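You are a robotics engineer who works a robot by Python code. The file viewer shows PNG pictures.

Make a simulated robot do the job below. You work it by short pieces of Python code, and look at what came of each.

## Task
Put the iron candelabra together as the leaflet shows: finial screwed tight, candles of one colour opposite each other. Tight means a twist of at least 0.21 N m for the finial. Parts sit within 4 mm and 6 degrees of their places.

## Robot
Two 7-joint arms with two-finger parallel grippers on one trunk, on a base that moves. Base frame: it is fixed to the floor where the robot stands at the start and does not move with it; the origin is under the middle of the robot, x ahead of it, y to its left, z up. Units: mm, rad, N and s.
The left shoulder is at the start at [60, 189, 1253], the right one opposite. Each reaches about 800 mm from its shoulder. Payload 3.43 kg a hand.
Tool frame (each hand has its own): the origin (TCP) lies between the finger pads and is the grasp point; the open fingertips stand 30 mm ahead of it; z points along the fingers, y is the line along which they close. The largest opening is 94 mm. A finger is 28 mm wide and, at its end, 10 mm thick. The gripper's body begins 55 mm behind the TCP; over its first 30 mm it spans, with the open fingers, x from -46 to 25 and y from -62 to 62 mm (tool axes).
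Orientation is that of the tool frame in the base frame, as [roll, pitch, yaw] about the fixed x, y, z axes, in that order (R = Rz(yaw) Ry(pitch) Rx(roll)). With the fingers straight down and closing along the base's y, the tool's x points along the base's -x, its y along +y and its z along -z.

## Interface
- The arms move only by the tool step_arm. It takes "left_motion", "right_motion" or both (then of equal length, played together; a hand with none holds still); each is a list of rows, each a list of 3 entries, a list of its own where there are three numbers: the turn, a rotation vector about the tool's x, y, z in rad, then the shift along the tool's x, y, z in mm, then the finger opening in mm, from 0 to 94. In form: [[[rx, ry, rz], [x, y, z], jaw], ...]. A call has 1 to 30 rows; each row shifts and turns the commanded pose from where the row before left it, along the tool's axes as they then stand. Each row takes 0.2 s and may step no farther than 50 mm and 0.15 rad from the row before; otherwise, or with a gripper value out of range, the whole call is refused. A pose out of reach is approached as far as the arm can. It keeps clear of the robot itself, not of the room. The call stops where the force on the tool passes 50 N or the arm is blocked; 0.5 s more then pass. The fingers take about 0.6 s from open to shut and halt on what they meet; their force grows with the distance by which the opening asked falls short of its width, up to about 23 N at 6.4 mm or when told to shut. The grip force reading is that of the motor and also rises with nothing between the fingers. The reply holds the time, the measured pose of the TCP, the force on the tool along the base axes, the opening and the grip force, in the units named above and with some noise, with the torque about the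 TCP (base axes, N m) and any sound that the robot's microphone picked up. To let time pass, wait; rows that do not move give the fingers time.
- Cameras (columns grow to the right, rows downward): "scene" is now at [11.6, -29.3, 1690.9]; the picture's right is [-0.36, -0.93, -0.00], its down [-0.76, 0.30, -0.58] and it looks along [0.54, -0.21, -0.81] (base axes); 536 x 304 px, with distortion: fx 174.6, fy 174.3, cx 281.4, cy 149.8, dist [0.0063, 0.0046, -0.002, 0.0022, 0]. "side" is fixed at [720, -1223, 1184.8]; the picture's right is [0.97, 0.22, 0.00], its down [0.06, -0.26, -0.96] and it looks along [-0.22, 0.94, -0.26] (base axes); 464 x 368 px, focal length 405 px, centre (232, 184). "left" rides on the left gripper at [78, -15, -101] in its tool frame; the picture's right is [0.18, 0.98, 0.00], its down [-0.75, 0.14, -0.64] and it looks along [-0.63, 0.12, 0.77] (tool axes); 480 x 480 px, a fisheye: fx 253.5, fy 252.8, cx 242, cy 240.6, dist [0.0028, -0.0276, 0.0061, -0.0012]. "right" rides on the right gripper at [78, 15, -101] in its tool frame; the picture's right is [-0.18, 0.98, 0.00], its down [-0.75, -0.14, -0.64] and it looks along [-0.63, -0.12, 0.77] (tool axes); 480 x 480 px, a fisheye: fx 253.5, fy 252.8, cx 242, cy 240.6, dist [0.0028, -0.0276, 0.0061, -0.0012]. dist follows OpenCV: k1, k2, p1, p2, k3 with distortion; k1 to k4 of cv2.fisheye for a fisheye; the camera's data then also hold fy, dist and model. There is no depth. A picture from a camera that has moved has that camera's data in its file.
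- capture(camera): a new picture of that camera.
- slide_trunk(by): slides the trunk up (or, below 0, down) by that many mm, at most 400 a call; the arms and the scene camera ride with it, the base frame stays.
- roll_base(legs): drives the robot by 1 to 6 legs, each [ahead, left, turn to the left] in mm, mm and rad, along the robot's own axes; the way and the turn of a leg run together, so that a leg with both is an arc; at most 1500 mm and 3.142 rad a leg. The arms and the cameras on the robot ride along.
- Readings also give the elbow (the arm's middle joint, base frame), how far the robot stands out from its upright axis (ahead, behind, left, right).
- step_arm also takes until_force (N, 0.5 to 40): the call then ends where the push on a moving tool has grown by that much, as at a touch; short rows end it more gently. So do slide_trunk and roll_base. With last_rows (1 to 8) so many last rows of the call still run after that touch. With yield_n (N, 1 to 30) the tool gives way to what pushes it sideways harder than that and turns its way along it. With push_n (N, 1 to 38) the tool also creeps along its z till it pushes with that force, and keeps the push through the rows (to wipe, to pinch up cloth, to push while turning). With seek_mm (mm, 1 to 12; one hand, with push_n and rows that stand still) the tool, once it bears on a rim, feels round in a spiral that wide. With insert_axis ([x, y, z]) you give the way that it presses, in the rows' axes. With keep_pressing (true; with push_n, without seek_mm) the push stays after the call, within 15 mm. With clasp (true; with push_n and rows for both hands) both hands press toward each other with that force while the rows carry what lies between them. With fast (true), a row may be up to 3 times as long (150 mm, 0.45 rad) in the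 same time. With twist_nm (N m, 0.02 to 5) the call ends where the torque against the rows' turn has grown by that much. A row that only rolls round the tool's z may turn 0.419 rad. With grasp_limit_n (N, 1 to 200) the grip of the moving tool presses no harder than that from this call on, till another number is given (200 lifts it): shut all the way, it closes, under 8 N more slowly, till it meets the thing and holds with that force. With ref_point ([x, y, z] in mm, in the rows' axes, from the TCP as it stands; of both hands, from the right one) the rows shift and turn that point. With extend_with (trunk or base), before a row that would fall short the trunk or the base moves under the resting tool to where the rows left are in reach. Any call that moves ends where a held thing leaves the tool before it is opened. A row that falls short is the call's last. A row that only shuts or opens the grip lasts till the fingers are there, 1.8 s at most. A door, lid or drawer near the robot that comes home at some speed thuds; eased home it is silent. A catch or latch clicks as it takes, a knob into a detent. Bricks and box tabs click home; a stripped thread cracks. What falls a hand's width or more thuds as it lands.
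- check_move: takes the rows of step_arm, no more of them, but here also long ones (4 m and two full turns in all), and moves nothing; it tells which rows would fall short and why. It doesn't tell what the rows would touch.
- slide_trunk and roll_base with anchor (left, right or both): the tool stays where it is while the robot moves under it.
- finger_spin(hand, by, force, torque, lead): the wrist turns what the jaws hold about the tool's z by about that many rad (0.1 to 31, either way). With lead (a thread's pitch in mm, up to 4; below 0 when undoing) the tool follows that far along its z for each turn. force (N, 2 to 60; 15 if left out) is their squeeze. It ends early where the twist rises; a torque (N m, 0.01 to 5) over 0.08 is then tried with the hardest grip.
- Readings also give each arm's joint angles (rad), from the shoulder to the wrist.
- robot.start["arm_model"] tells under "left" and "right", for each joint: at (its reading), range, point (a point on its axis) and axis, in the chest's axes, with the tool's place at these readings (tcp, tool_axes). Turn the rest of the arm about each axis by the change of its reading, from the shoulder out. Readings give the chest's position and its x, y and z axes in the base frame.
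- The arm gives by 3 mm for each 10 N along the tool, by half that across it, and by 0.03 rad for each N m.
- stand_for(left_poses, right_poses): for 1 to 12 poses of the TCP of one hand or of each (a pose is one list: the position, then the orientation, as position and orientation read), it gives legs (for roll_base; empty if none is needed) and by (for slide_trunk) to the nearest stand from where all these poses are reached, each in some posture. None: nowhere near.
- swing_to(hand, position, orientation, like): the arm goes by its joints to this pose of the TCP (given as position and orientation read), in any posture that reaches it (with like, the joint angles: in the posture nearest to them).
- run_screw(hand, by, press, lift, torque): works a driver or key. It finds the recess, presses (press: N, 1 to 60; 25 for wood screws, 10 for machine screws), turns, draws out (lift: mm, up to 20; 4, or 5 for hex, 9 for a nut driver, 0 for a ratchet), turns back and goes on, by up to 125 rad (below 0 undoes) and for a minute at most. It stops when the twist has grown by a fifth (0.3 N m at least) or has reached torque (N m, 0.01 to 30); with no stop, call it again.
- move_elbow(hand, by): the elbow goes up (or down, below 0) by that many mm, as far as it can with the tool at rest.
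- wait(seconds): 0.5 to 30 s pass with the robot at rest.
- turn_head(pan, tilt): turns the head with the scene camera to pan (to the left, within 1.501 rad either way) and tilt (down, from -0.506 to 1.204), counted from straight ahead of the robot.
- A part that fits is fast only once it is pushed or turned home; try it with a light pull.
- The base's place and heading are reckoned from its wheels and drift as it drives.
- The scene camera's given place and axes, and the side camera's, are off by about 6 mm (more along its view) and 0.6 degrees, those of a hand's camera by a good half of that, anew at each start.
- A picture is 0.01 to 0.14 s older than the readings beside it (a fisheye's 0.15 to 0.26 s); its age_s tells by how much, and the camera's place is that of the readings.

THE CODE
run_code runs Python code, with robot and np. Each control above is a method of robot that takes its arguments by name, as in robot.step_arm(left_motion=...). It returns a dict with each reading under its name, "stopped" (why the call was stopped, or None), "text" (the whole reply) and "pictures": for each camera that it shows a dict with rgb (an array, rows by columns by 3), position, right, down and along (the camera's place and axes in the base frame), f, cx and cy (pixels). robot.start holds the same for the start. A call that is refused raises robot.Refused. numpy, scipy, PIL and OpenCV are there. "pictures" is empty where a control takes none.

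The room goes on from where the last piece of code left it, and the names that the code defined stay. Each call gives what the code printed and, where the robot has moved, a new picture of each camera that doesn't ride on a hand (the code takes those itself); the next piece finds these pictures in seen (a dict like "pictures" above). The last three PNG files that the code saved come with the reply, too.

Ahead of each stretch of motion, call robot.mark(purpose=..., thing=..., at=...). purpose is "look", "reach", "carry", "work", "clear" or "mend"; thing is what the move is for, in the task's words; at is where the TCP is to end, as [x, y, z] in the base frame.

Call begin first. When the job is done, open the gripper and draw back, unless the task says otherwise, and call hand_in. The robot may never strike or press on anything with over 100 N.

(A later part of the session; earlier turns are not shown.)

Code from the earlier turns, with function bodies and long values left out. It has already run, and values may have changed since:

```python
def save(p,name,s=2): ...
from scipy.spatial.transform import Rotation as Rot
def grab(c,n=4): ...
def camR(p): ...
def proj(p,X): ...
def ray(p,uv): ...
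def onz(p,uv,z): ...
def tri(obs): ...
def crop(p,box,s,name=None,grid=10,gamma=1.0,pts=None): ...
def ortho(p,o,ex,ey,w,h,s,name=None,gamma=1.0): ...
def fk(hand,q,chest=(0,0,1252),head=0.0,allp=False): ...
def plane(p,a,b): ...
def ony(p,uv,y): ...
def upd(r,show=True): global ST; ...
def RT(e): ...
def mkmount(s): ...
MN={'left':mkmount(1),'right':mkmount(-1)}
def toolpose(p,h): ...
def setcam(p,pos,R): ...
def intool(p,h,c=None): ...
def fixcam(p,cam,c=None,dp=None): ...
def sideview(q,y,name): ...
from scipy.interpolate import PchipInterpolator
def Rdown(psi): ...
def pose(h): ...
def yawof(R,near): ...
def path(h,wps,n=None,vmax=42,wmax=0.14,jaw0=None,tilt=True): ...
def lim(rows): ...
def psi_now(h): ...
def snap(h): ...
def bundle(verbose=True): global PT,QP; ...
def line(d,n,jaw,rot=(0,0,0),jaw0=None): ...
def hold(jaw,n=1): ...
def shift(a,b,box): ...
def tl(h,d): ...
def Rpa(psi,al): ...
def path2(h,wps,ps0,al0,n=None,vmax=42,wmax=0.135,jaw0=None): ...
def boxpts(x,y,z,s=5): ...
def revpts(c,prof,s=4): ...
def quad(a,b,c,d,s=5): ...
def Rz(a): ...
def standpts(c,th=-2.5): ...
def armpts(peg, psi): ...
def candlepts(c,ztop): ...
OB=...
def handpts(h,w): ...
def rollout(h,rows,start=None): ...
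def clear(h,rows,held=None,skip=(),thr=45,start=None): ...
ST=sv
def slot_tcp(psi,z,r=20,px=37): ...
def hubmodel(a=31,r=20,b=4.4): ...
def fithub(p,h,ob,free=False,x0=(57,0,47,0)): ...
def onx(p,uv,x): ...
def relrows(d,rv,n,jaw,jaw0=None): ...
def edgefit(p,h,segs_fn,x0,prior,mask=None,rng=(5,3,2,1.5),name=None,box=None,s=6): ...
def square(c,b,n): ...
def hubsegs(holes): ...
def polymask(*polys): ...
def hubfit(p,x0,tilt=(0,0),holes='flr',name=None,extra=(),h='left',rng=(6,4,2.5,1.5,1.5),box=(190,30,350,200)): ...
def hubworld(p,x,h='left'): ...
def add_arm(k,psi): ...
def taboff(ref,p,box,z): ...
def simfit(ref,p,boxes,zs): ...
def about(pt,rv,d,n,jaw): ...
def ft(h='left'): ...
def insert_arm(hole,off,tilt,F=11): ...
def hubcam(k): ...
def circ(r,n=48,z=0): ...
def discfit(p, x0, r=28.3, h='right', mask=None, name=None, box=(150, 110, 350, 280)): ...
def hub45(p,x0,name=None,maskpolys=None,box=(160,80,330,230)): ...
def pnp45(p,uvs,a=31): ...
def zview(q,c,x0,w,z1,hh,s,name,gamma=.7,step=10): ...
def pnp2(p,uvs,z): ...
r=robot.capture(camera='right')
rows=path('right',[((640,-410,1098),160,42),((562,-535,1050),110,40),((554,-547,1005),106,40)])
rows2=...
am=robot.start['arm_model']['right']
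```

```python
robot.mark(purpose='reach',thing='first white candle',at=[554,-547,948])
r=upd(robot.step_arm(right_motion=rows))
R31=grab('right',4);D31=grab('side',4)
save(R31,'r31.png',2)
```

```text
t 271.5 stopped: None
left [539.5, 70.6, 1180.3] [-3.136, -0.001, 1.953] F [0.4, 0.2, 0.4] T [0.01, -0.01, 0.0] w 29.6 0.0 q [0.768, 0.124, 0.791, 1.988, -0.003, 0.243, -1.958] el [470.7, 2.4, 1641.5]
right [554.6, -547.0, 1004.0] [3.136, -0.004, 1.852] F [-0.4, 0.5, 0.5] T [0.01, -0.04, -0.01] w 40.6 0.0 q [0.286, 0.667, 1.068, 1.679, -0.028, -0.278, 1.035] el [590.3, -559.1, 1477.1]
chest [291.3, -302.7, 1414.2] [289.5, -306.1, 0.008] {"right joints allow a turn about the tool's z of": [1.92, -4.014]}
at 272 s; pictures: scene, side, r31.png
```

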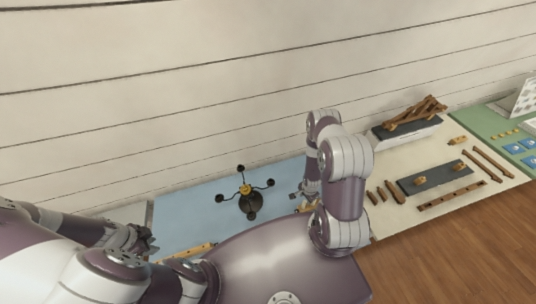

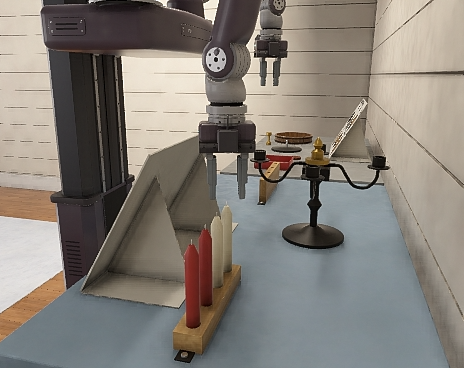

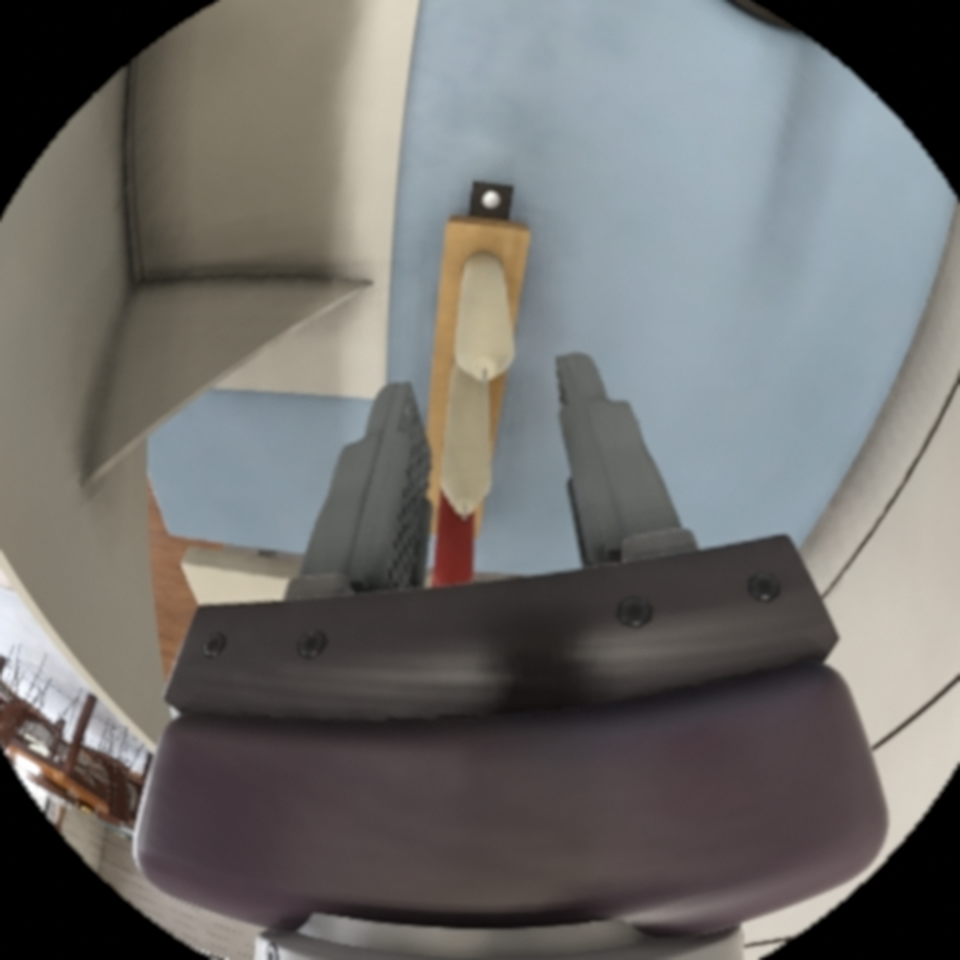

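```python
qr=fixcam(R31,'right');qd=fixcam(D31,'side');print(qr['tool'][0],Rot.from_matrix(qr['tool'][1]).as_euler('xyz'))
pts=proj(qr,np.vstack([circ(10,24,938)[0]+[554.6,-547,0],circ(10,24,828)[0]+[554.6,-547,0],[[554.6,-547,955],[554.6,-547,963]]]))
crop(R31,(205,100,280,270),8,'a.png',gamma=1.3,pts=pts)
crop(D31,(190,140,250,280),8,'b.png',gamma=.8)
```

```text
[ 554.3130481  -548.55999877 1004.9625021 ] [ 3.13363614 -0.00282247  1.85172326]
at 272 s; pictures: a.png, b.png
```

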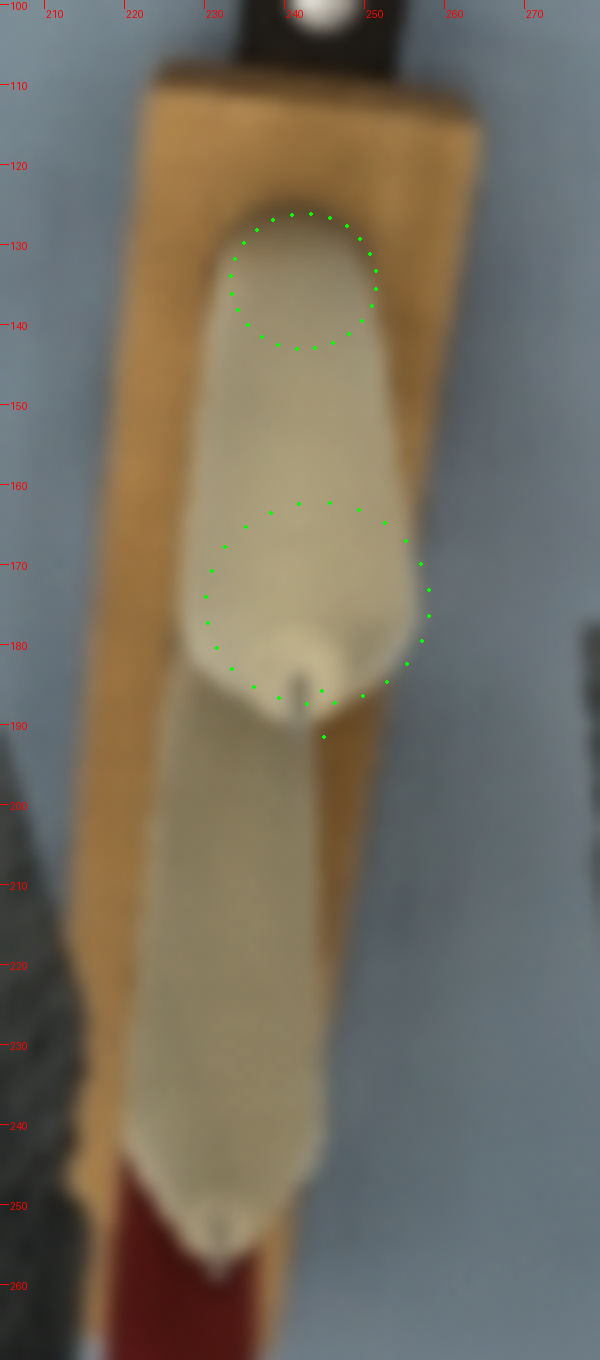

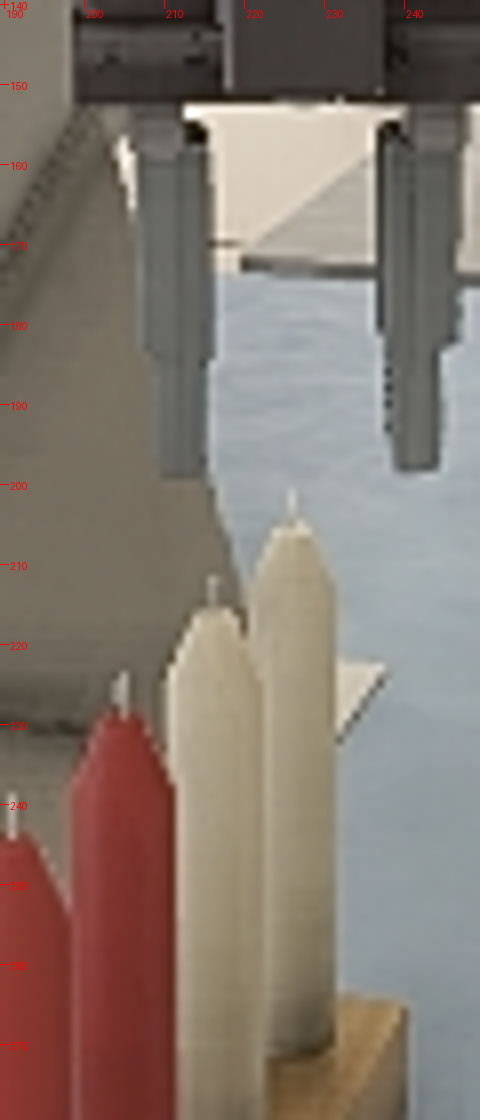

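```python
X,res=tri([(qr,(241.9,183.6)),(qd,(225.9,205.0))]);print(X,res)
P,Rt=qr['tool'];print('tool',Rt.T@(X-P))
X2,res=tri([(qr,(231.8,252)),(qd,(216.1,215.5))]);print(X2,res)
print('base',onz(qr,(240.8,134),828))
# finger tips in side view
for s in(-1,1):
    print(proj(qd,P+Rt@np.array([0,s*20.3,25.])))
qt=intool(R31,'right')
pts=[]
for s in(-1,1):
    pts+= [[14,s*20.3,z] for z in(5,15,30)]+[[-14,s*20.3,30]]
crop(R31,(170,160,330,300),8,'a.png',gamma=.6,pts=proj(qt,np.array(pts,float)))
```

```text
[ 553.85040544 -545.04976524  955.30378276] [array([ 2. , -0.2]), array([-0.7, -0. ])]
tool [ 3.36072014  0.13349303 49.67103707]
[ 551.73180759 -604.72884655  955.70280241] [array([ 1.7, -0.3]), array([-0.8, -0.1])]
base [ 552.70176569 -546.28592389  828.        ]
[[213.69067283 192.60252321]]
[[236.43110271 192.20362568]]
at 272 s; pictures: a.png
```

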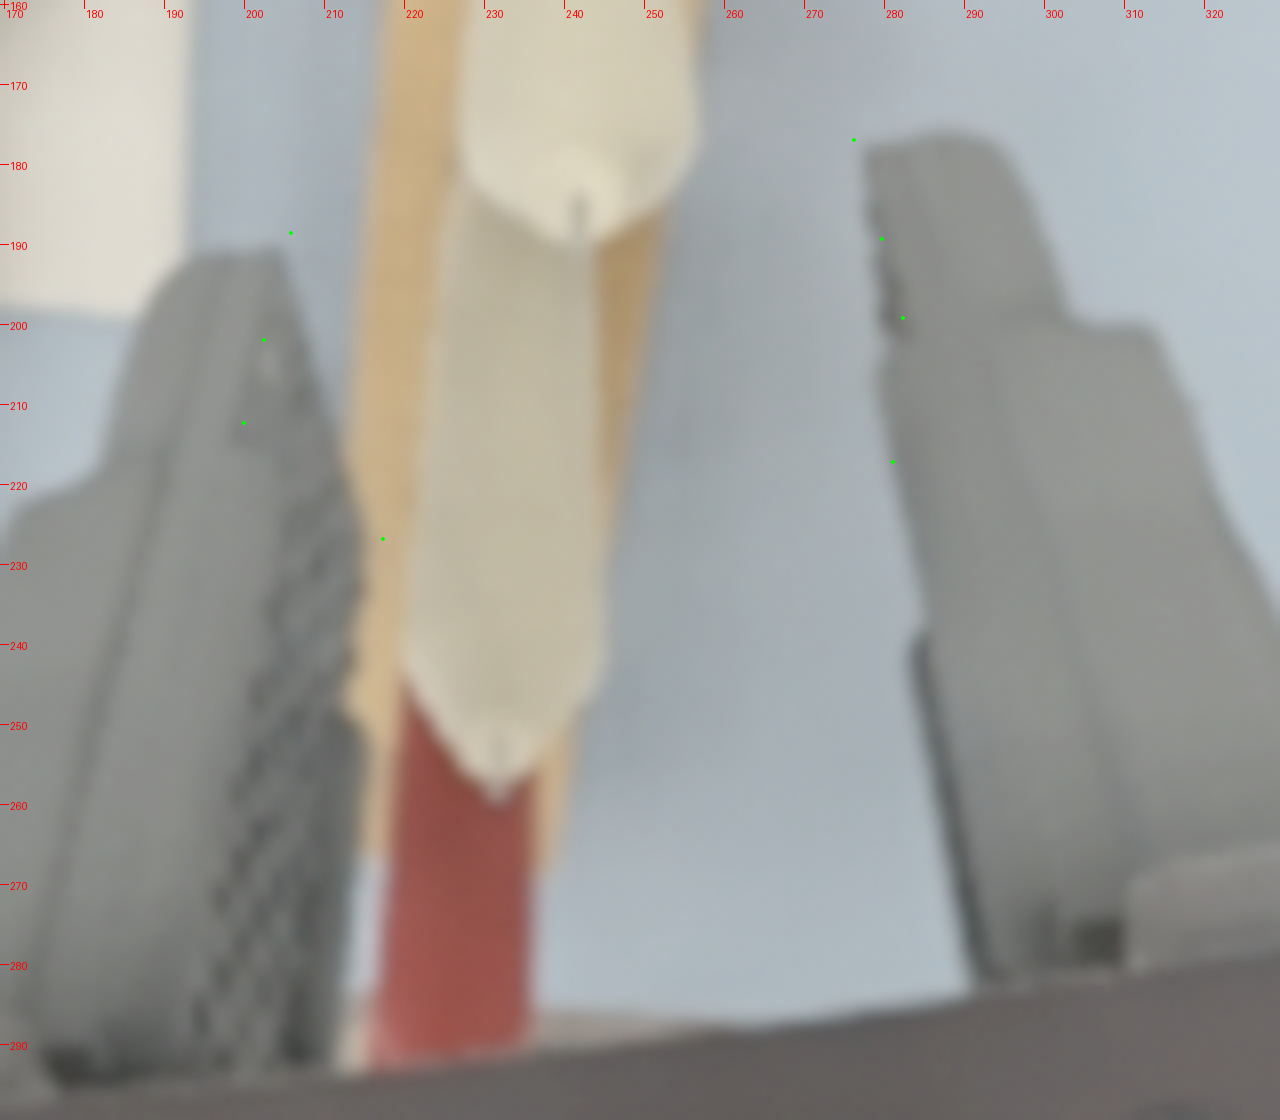

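```python
Xc=onz(qr,(241.9,183.6),955.2);d=Rt.T@(Xc-P);print(d)
p0,R0=pose('right');tgt=p0+(Xc-P);tgt[2]=949.5-1
print(tgt)
rows=path('right',[((tgt[0],tgt[1],985),106,36),(tgt,106,30)],n=5)+hold(0)
print(lim(rows))
r=upd(robot.step_arm(right_motion=rows,grasp_limit_n=200))
ft('right')
R32=grab('right',4);D32=grab('side',4)
crop(R32,(160,90,330,310),6,'a.png',gamma=.9);crop(D32,(190,160,260,280),8,'b.png',gamma=.8)
```

```text
[ 3.39856089 -1.1605072  49.76463439]
[ 552.88426579 -543.81166655  948.5       ]
(6, np.float64(0.002), np.float64(17.5))
t 273.3 stopped: None
left [539.6, 70.8, 1180.3] [-3.136, -0.001, 1.953] F [0.4, 0.6, -0.4] T [0.05, 0.0, -0.02] w 29.6 0.1 q [0.768, 0.124, 0.791, 1.988, -0.003, 0.243, -1.958] el [470.7, 2.4, 1641.5]
right [554.1, -545.3, 948.5] [3.14, 0.001, 1.852] F [0.1, -0.5, 2.0] T [0.04, -0.06, 0.02] w 19.8 22.6 q [0.267, 0.887, 1.079, 1.487, -0.005, -0.311, 1.033] el [599.3, -559.8, 1420.6]
chest [291.6, -302.5, 1414.3] [289.5, -306.1, 0.008] {"right joints allow a turn about the tool's z of": [1.92, -4.014]}
tool F [-0.5 -0.  -2. ] T [-0.069  0.022 -0.02 ]
at 273 s; pictures: scene, side, a.png, b.png
```

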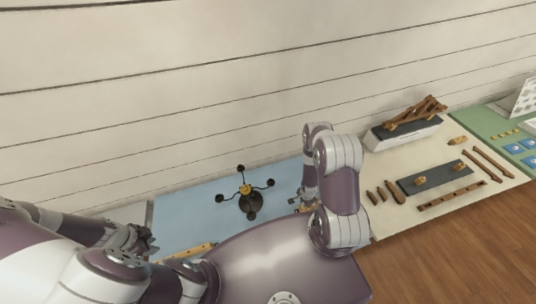

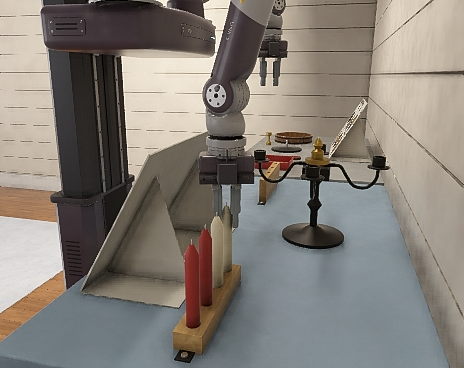

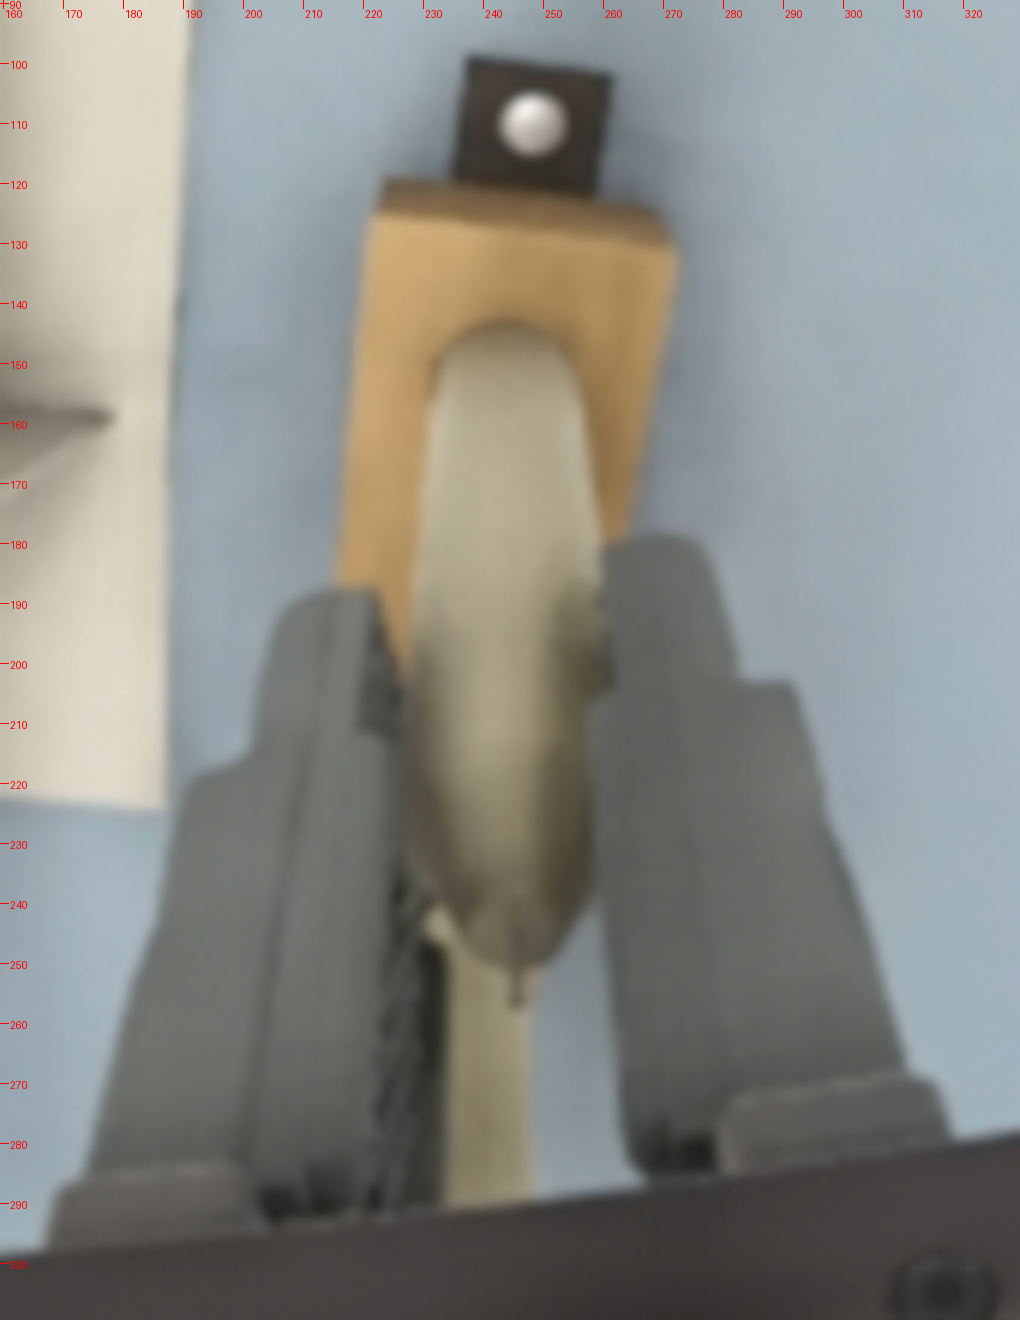

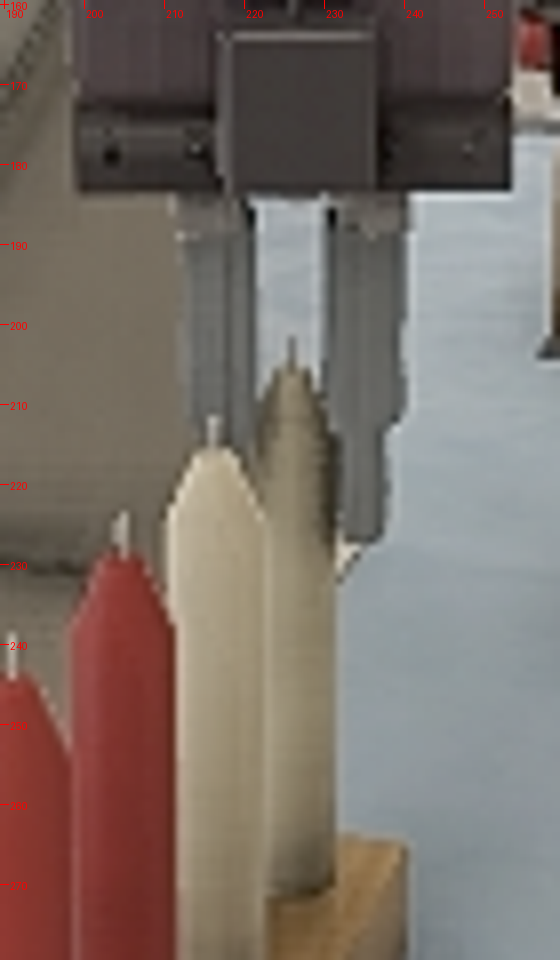

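```python
HELD=revpts((0,0),[(0,-15),(4,-7),(10,10),(10,149),(0,149)],4)
p0,R0=pose('right')
rows=path('right',[((p0[0],p0[1],975),106,0),((p0[0],p0[1],995),106,0),((610,-535,1075),110,0),((745,-478,1152),124,0),((840,-360,1162),136,0)],jaw0=0,vmax=38)
print(lim(rows));clear('right',rows,held=HELD,skip=('c1',),thr=60)
print(robot.check_move(right_motion=rows)['text'][:900])
for i,(p,R,j) in enumerate(rollout('right',rows)): print(i+1,p.round(1))
```

```text
(15, np.float64(0.059), np.float64(35.5))
clear right {('fing', 'c2'): (35, 1), ('body', 'leaflet'): (27, 1), ('body', 'c2'): (55, 1), ('wrist', 'leaflet'): (48, 1), ('cam', 'leaflet'): (53, 1), ('held', 'leaflet'): (51, 1), ('held', 'c2'): (41, 2), ('held', 'table'): (11, 1), ('held', 'in3'): (55, 10), ('body', 'wall'): (25, 15), ('wrist', 'wall'): (53, 15), ('held', 'in2'): (58, 15)}
every row is in reach
1 [ 554.1 -545.3  960.9]
2 [ 554.1 -545.3  987.6]
3 [ 562.  -544.  1021.6]
4 [ 583.4 -540.4 1049.5]
5 [ 608.8 -535.3 1073.9]
6 [ 635.4 -528.  1096.1]
7 [ 663.4 -518.4 1115.6]
8 [ 692.3 -506.5 1132.4]
9 [ 721.9 -492.  1145.7]
10 [ 751.2 -473.6 1153. ]
11 [ 777.4 -450.  1156.9]
12 [ 800.1 -422.9 1159.6]
13 [ 820.3 -393.7 1161.3]
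14 [ 834.  -370.9 1161.9]
15 [ 840. -360. 1162.]
at 273 s; pictures: scene, side
```

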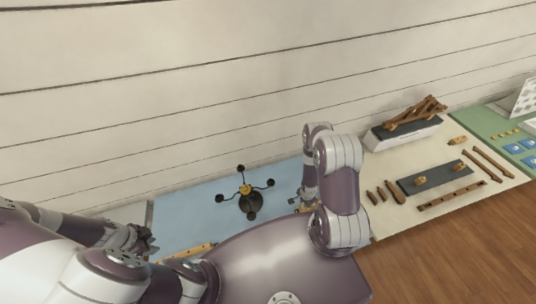

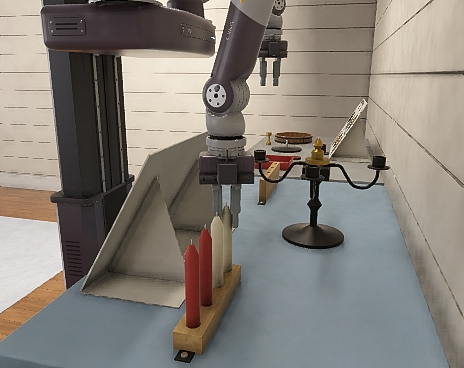

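```python
up=[[[0,0,0],[0,0,-d],0] for d in(8,17,25)]
ST0=ST;ST=dict(ST);ST['right_position']=list(p0+R0@np.array([0,0,-50.]))
def path_after(h,pre,wps,**k):
    global ST
    S_=ST;p,R,j=rollout(h,pre)[-1];ST=dict(ST);ST[h+'_position']=list(p);ST[h+'_orientation']=list(Rot.from_matrix(R).as_euler('xyz'))
    try: return pre+path(h,wps,jaw0=j,**k)
    finally: ST=S_
ST=ST0
def flow(h,wps,pre=None,vmax=38,wmax=.13,jaw0=None,ease=(True,True)):
    """like path, but after the rows pre and without slowing at the joint"""
    if pre: p0,R0,j0=rollout(h,pre)[-1]
    else: (p0,R0),j0=pose(h),(min(94,ST[h+'_width']) if jaw0 is None else jaw0)
    ps0=yawof(R0,psi_now(h))
    W=np.array([np.r_[p0,ps0,j0]]+[np.r_[w[0],w[1],w[2]] for w in wps],float)
    cost=lambda Y:np.maximum(np.linalg.norm(np.diff(Y[:,:3],axis=0),axis=1)/vmax,np.radians(np.abs(np.diff(Y[:,3])))/wmax)
    s=np.r_[0,np.cumsum(cost(W)+1e-3)];f=PchipInterpolator(s,W);ss=np.linspace(0,s[-1],800);c=np.r_[0,np.cumsum(cost(f(ss))+1e-7)]
    a=[.35,.75] if (ease[0] and not pre) else [];b=[.75,.35] if ease[1] else []
    w=np.array(a+[1.]*max(0,int(np.ceil(c[-1]-sum(a)-sum(b))))+b);u=np.cumsum(w)/w.sum();Y=f(np.interp(u*c[-1],c,ss))
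    E=Rot.from_matrix(R0@Rdown(ps0).T).as_rotvec();rows=list(pre or []);p,R=p0,R0
    for y,uu in zip(Y,u):
        Rn=Rot.from_rotvec(E*(1-uu)).as_matrix()@Rdown(y[3])
        rows.append([Rot.from_matrix(R.T@Rn).as_rotvec().tolist(),(R.T@(y[:3]-p)).tolist(),float(np.clip(y[4],0,94))]);p,R=y[:3],Rn
    return rows
rows=flow('right',[((p0[0]+8,p0[1]+1,1025),107,0),((615,-534,1082),116,0),((745,-478,1152),138,0),((840,-360,1162),160,0)],pre=up)
print(lim(rows));clear('right',rows,held=HELD,skip=('c1',),thr=45)
ck=robot.check_move(right_motion=rows)['text'];print(ck[:300])
if ck.startswith('every'):
    robot.mark(purpose='carry',thing='first white candle',at=[840,-277,1132])
    r=upd(robot.step_arm(right_motion=rows));ft('right')
    R33=grab('right',4);D33=grab('side',6)
    save(R33,'r33.png',2);crop(D33,(340,60,440,200),8,'b.png',gamma=.8)
```

```text
(15, np.float64(0.104), np.float64(37.8))
clear right {('fing', 'c2'): (35, 1), ('body', 'leaflet'): (27, 1), ('held', 'c2'): (41, 3), ('held', 'table'): (6, 1), ('body', 'wall'): (38, 15)}
every row is in reach
t 276.8 stopped: None
left [538.5, 71.5, 1180.9] [-3.136, 0.001, 1.953] F [-0.9, -1.0, -0.4] T [0.0, 0.0, -0.01] w 29.6 0.0 q [0.77, 0.12, 0.792, 1.991, -0.002, 0.241, -1.962] el [467.4, 0.8, 1643.6]
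right [840.1, -359.3, 1160.8] [3.139, 0.0, 2.789] F [0.4, -0.3, -0.6] T [0.0, 0.0, -0.01] w 19.8 23.4 q [-0.258, 0.888, 0.368, 1.084, 0.002, 0.798, 0.614] el [626.4, -417.4, 1528.5]
chest [293.6, -301.2, 1414.3] [289.5, -306.1, 0.008] {"right joints allow a turn about the tool's z of": [2.269, -3.491]}
tool F [-0.5 -0.1  0.6] T [-0.   -0.    0.01]
at 277 s; pictures: scene, side, r33.png, b.png
```

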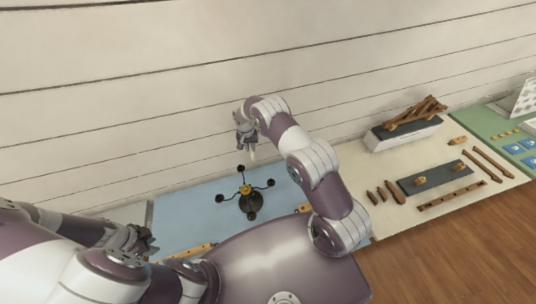

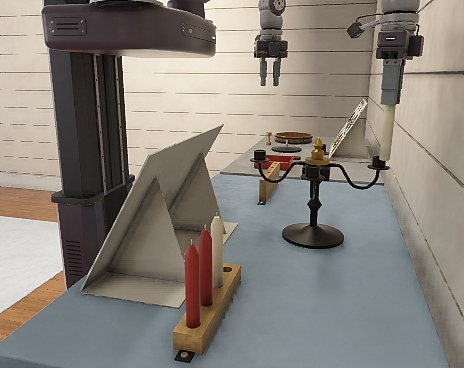

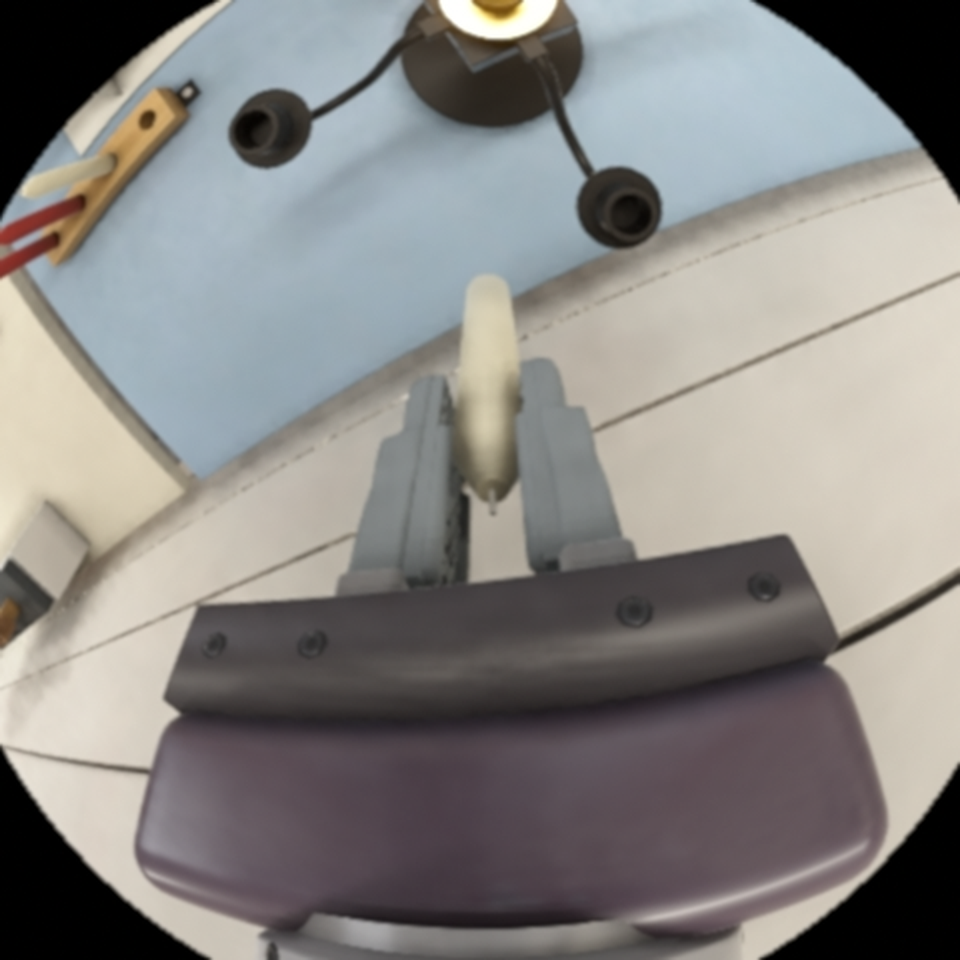

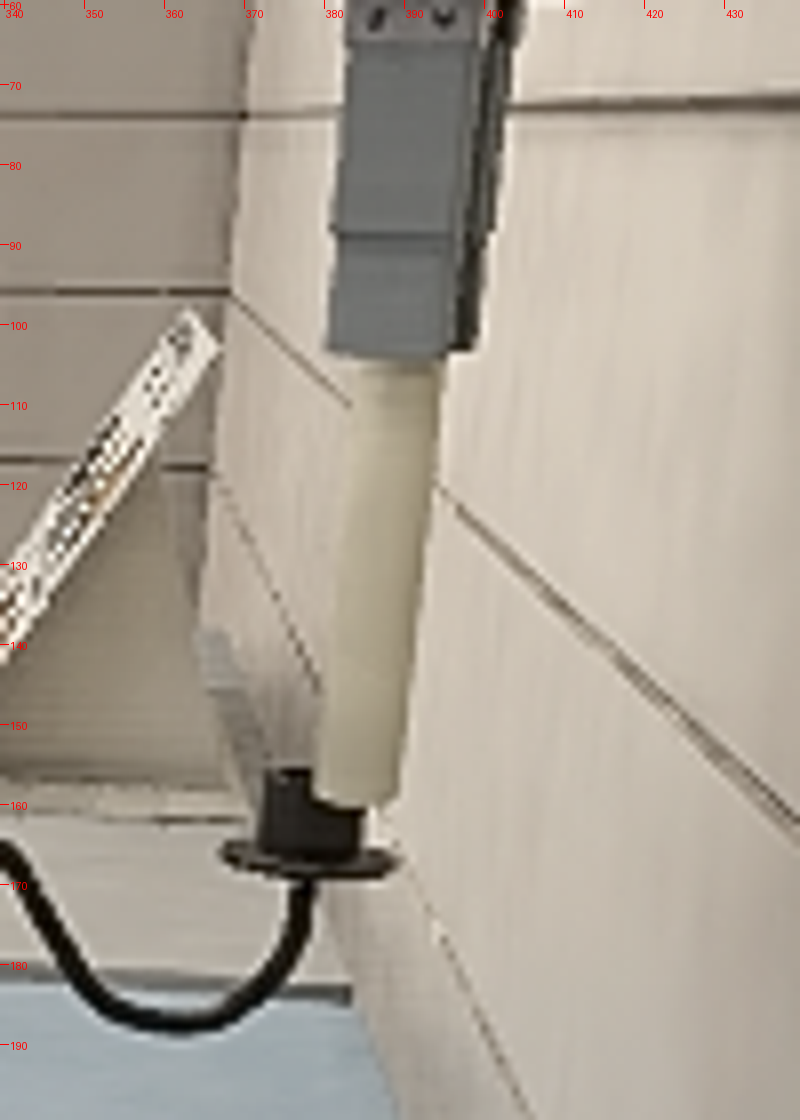

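```python
qr=fixcam(R33,'right');qd=fixcam(D33,'side');P,Rt=qr['tool'];print(P)
zview(qd,(841,-359.5),-30,60,1150,170,8,'a.png',gamma=.9)
print(ony(qd,(383.8,159.2),-359.5),ony(qd,(389.9,103.6),-359.5))
crop(R33,(220,125,340,200),10,'b.png',gamma=1.0)
crop(R33,(280,75,340,130),14,'c.png',gamma=.5)
```

```text
[ 840.44489528 -358.67285354 1162.29136232]
[ 841.57495765 -359.5        1017.56183311] [ 842.15608029 -359.5        1129.32681912]
at 277 s; pictures: a.png, b.png, c.png
```

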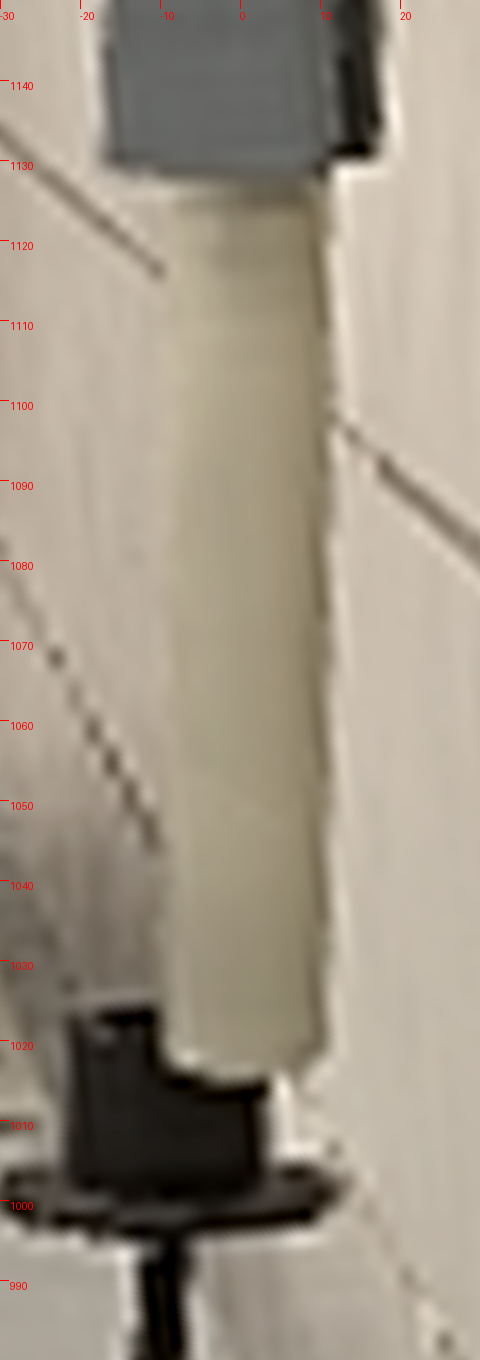

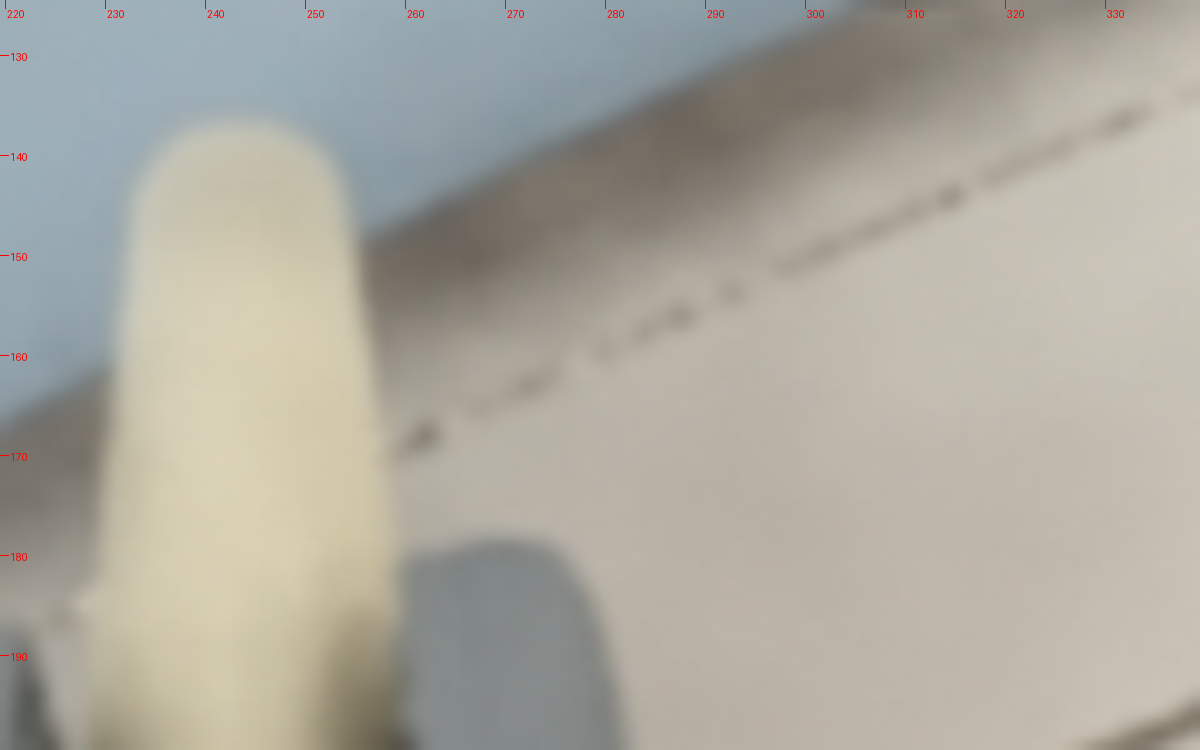

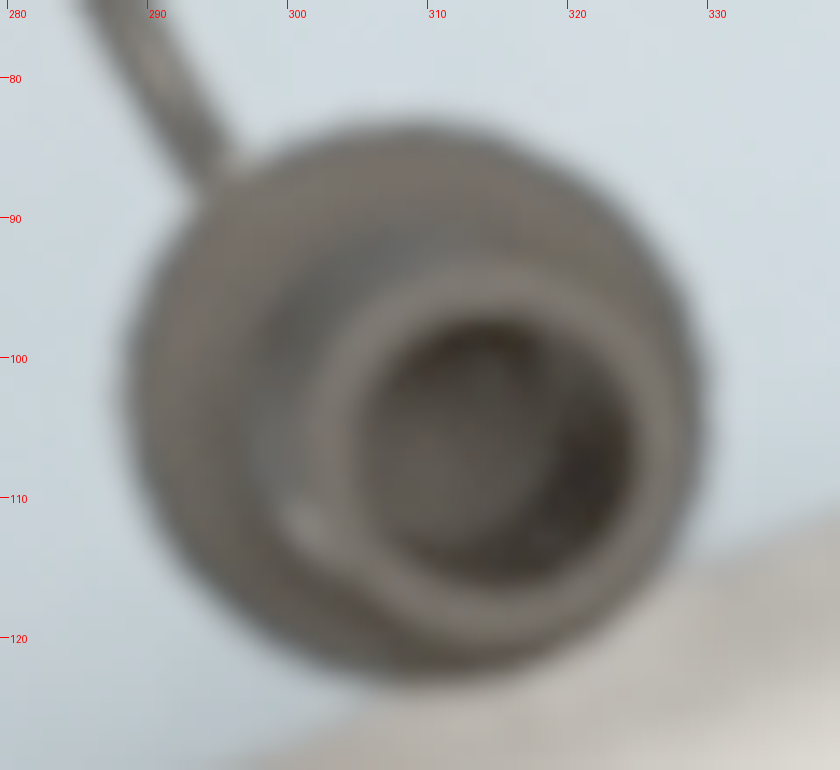

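```python
def footfit(p,L=145,name=None):
    # candle in tool frame: x=(x_foot,y_foot,x_top,y_top), r fixed
    cam=intool(p,'right')['position'];rc=10.1
    def segs(x):
        Xs=[];Ts=[]
        a0=np.arctan2(cam[1]-x[1],cam[0]-x[0]);a=a0+np.linspace(-1.2,1.2,25)
        Xs.append(np.c_[x[0]+rc*np.cos(a),x[1]+rc*np.sin(a),np.full(25,L)]);Ts.append(np.c_[-np.sin(a),np.cos(a),np.zeros(25)])
        for s in(-1,1):
            z=np.linspace(45,L-8,22);t=(L-z)/(L-15);c=np.c_[x[0]+(x[2]-x[0])*t,x[1]+(x[3]-x[1])*t]
            D=np.linalg.norm(cam[:2]-c,axis=1);b=np.arctan2(cam[1]-c[:,1],cam[0]-c[:,0])+s*np.arccos(rc/D)
            Xs.append(np.c_[c[:,0]+rc*np.cos(b),c[:,1]+rc*np.sin(b),z]);Ts.append(np.tile([0,0,1.],(22,1)))
        X=np.vstack(Xs);return X,np.vstack(Ts),np.zeros(len(X))
    return edgefit(p,'right',segs,[0,0,0,0],lambda x:np.array([x[2]/.3,x[3]/2]),rng=(4,2.5,1.5),name=name,box=(215,120,275,200),s=10)
print(footfit(R33,145,'a.png'))
def cupfit(p,c0,zr=1008.,name=None,mask=None,free_z=False,inner=True):
    q=fixcam(p,'right');P,Rt=q['tool']
    def segs(x):
        A,TA=circ(10.6,40,x[2]);B,TB=circ(23.6,64,x[2]-21.5)
        if not inner: A,TA=A[:0],TA[:0]
        X=np.vstack([A,B])+[x[0],x[1],0];T=np.vstack([TA,TB]);return (X-P)@Rt,T@Rt,np.zeros(len(X))
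    u=proj(q,np.r_[c0,zr-10])[0];box=(max(0,int(u[0])-36),max(0,int(u[1])-36),int(u[0])+36,int(u[1])+36)
    return edgefit(p,'right',segs,np.r_[c0,zr],lambda x:np.array([(x[2]-zr)/(20 if free_z else .01)]),mask=mask,rng=(4,2.5,1.5,1.5),name=name,box=box,s=10)
print(onz(qr,(314.7,106.8),1008))
print(cupfit(R33,(841,-277),name='b.png'),cupfit(R33,(841,-277),free_z=True))
print(tri([(qr,(314.7,106.8)),(qd,(379,156.3))]))
print('my',cupfit(R33,(701,-408)),cupfit(R33,(701,-408),free_z=True))
```

```text
(array([-2.06279402, -0.2464998 ,  5.8543697 ,  0.53641289]), np.int64(69), np.float64(0.2415611712865734))
[ 841.99772696 -276.98467615 1008.        ]
(array([ 842.25991232, -276.79121391, 1007.99967048]), np.int64(104), np.float64(0.24340766103356964)) (array([ 843.04796517, -276.26719617, 1005.00098922]), np.int64(104), np.float64(0.009831065155540438))
(array([ 842.05876588, -277.0127423 , 1007.86574359]), [array([-0.,  0.]), array([ 0., -0.])])
my (array([ 702.16304432, -409.52045443, 1007.99979742]), np.int64(92), np.float64(0.2739756802427894)) (array([ 701.29144088, -410.67737455, 1004.38206155]), np.int64(94), np.float64(0.24196015741031512))
at 277 s; pictures: a.png, b.png
```

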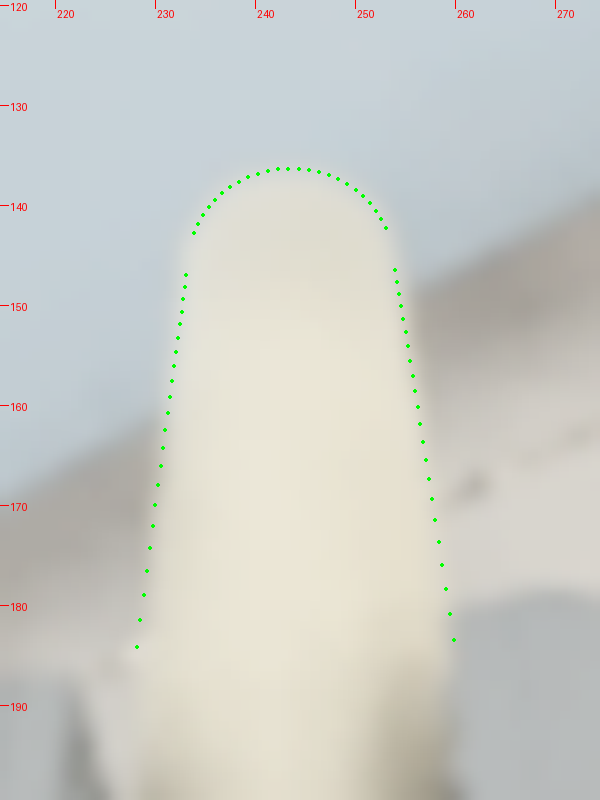

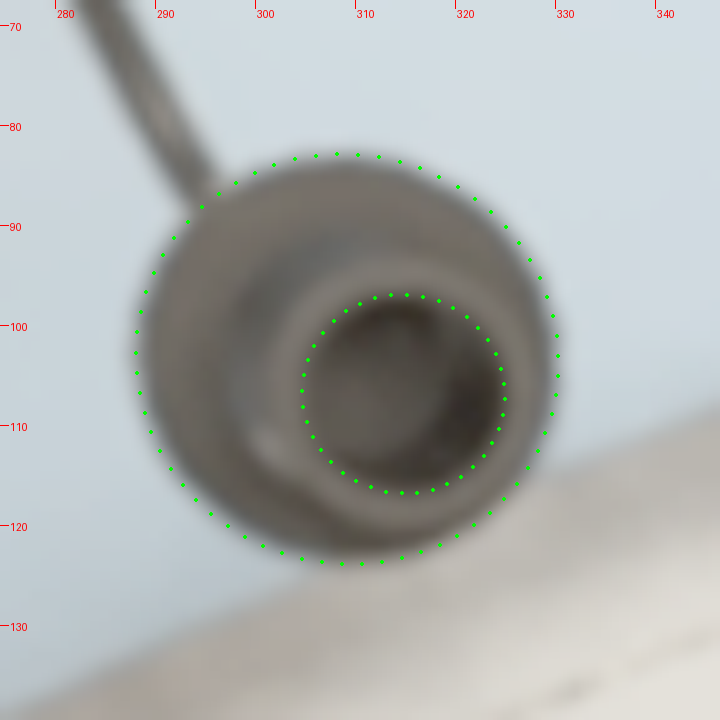

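```python
foot=P+Rt@np.array([-2.3,-.25,145]);print(foot)
d=np.array([842.1,-276.9])-foot[:2];hd=ST['robot x, y, heading'][2];leg=Rot.from_euler('z',-hd).apply(np.r_[d,0]);print(d,leg)
r=upd(robot.roll_base(legs=[[float(leg[0]),float(leg[1]),0]]));print(r['text'][-400:])
R34=grab('right',4);D34=grab('side',6)
crop(R34,(200,100,290,200),10,'a.png',gamma=.6);crop(D34,(355,120,410,180),14,'b.png',gamma=.8)
```

```text
[ 842.92616004 -359.34243446 1017.2956814 ]
[-0.82616004 82.44243446] [-0.16660116 82.44640552  0.        ]
t 278.5 stopped: None
left [538.8, 154.9, 1180.0] [-3.134, 0.003, 1.953] F [-0.3, -0.6, 0.4] T [0.0, -0.01, 0.01] w 29.6 0.0 q [0.77, 0.12, 0.792, 1.991, -0.002, 0.241, -1.96] el [470.7, 84.9, 1644.4]
right [841.2, -277.2, 1160.0] [-3.136, 0.0, 2.79] F [-0.6, -0.2, -0.1] T [-0.02, 0.02, 0.01] w 19.8 23.6 q [-0.258, 0.895, 0.363, 1.077, -0.002, 0.806, 0.616] el [628.4, -337.0, 1528.5]
chest [293.2, -217.2, 1412.8] [292.2, -216.7, 0.007] {}
: 23.6
right_joint angles: [-0.258, 0.895, 0.363, 1.077, -0.002, 0.806, 0.616]
right_elbow: [628.4, -337.0, 1528.5]
trunk travel left (down, up): [-986.0, 4.0]
robot x, y, heading: [292.2, -216.7, 0.007]
stands out: [600.0, 245.0, 469.0, 265.0]
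chest position: [293.2, -217.2, 1412.8]
chest axes: [[1.0, 0.0044, -0.0018], [-0.0044, 1.0, -0.0034], [0.0018, 0.0034, 1.0]]
head pan, tilt: [-0.37, 0.951]
at 278 s; pictures: scene, side, a.png, b.png
```

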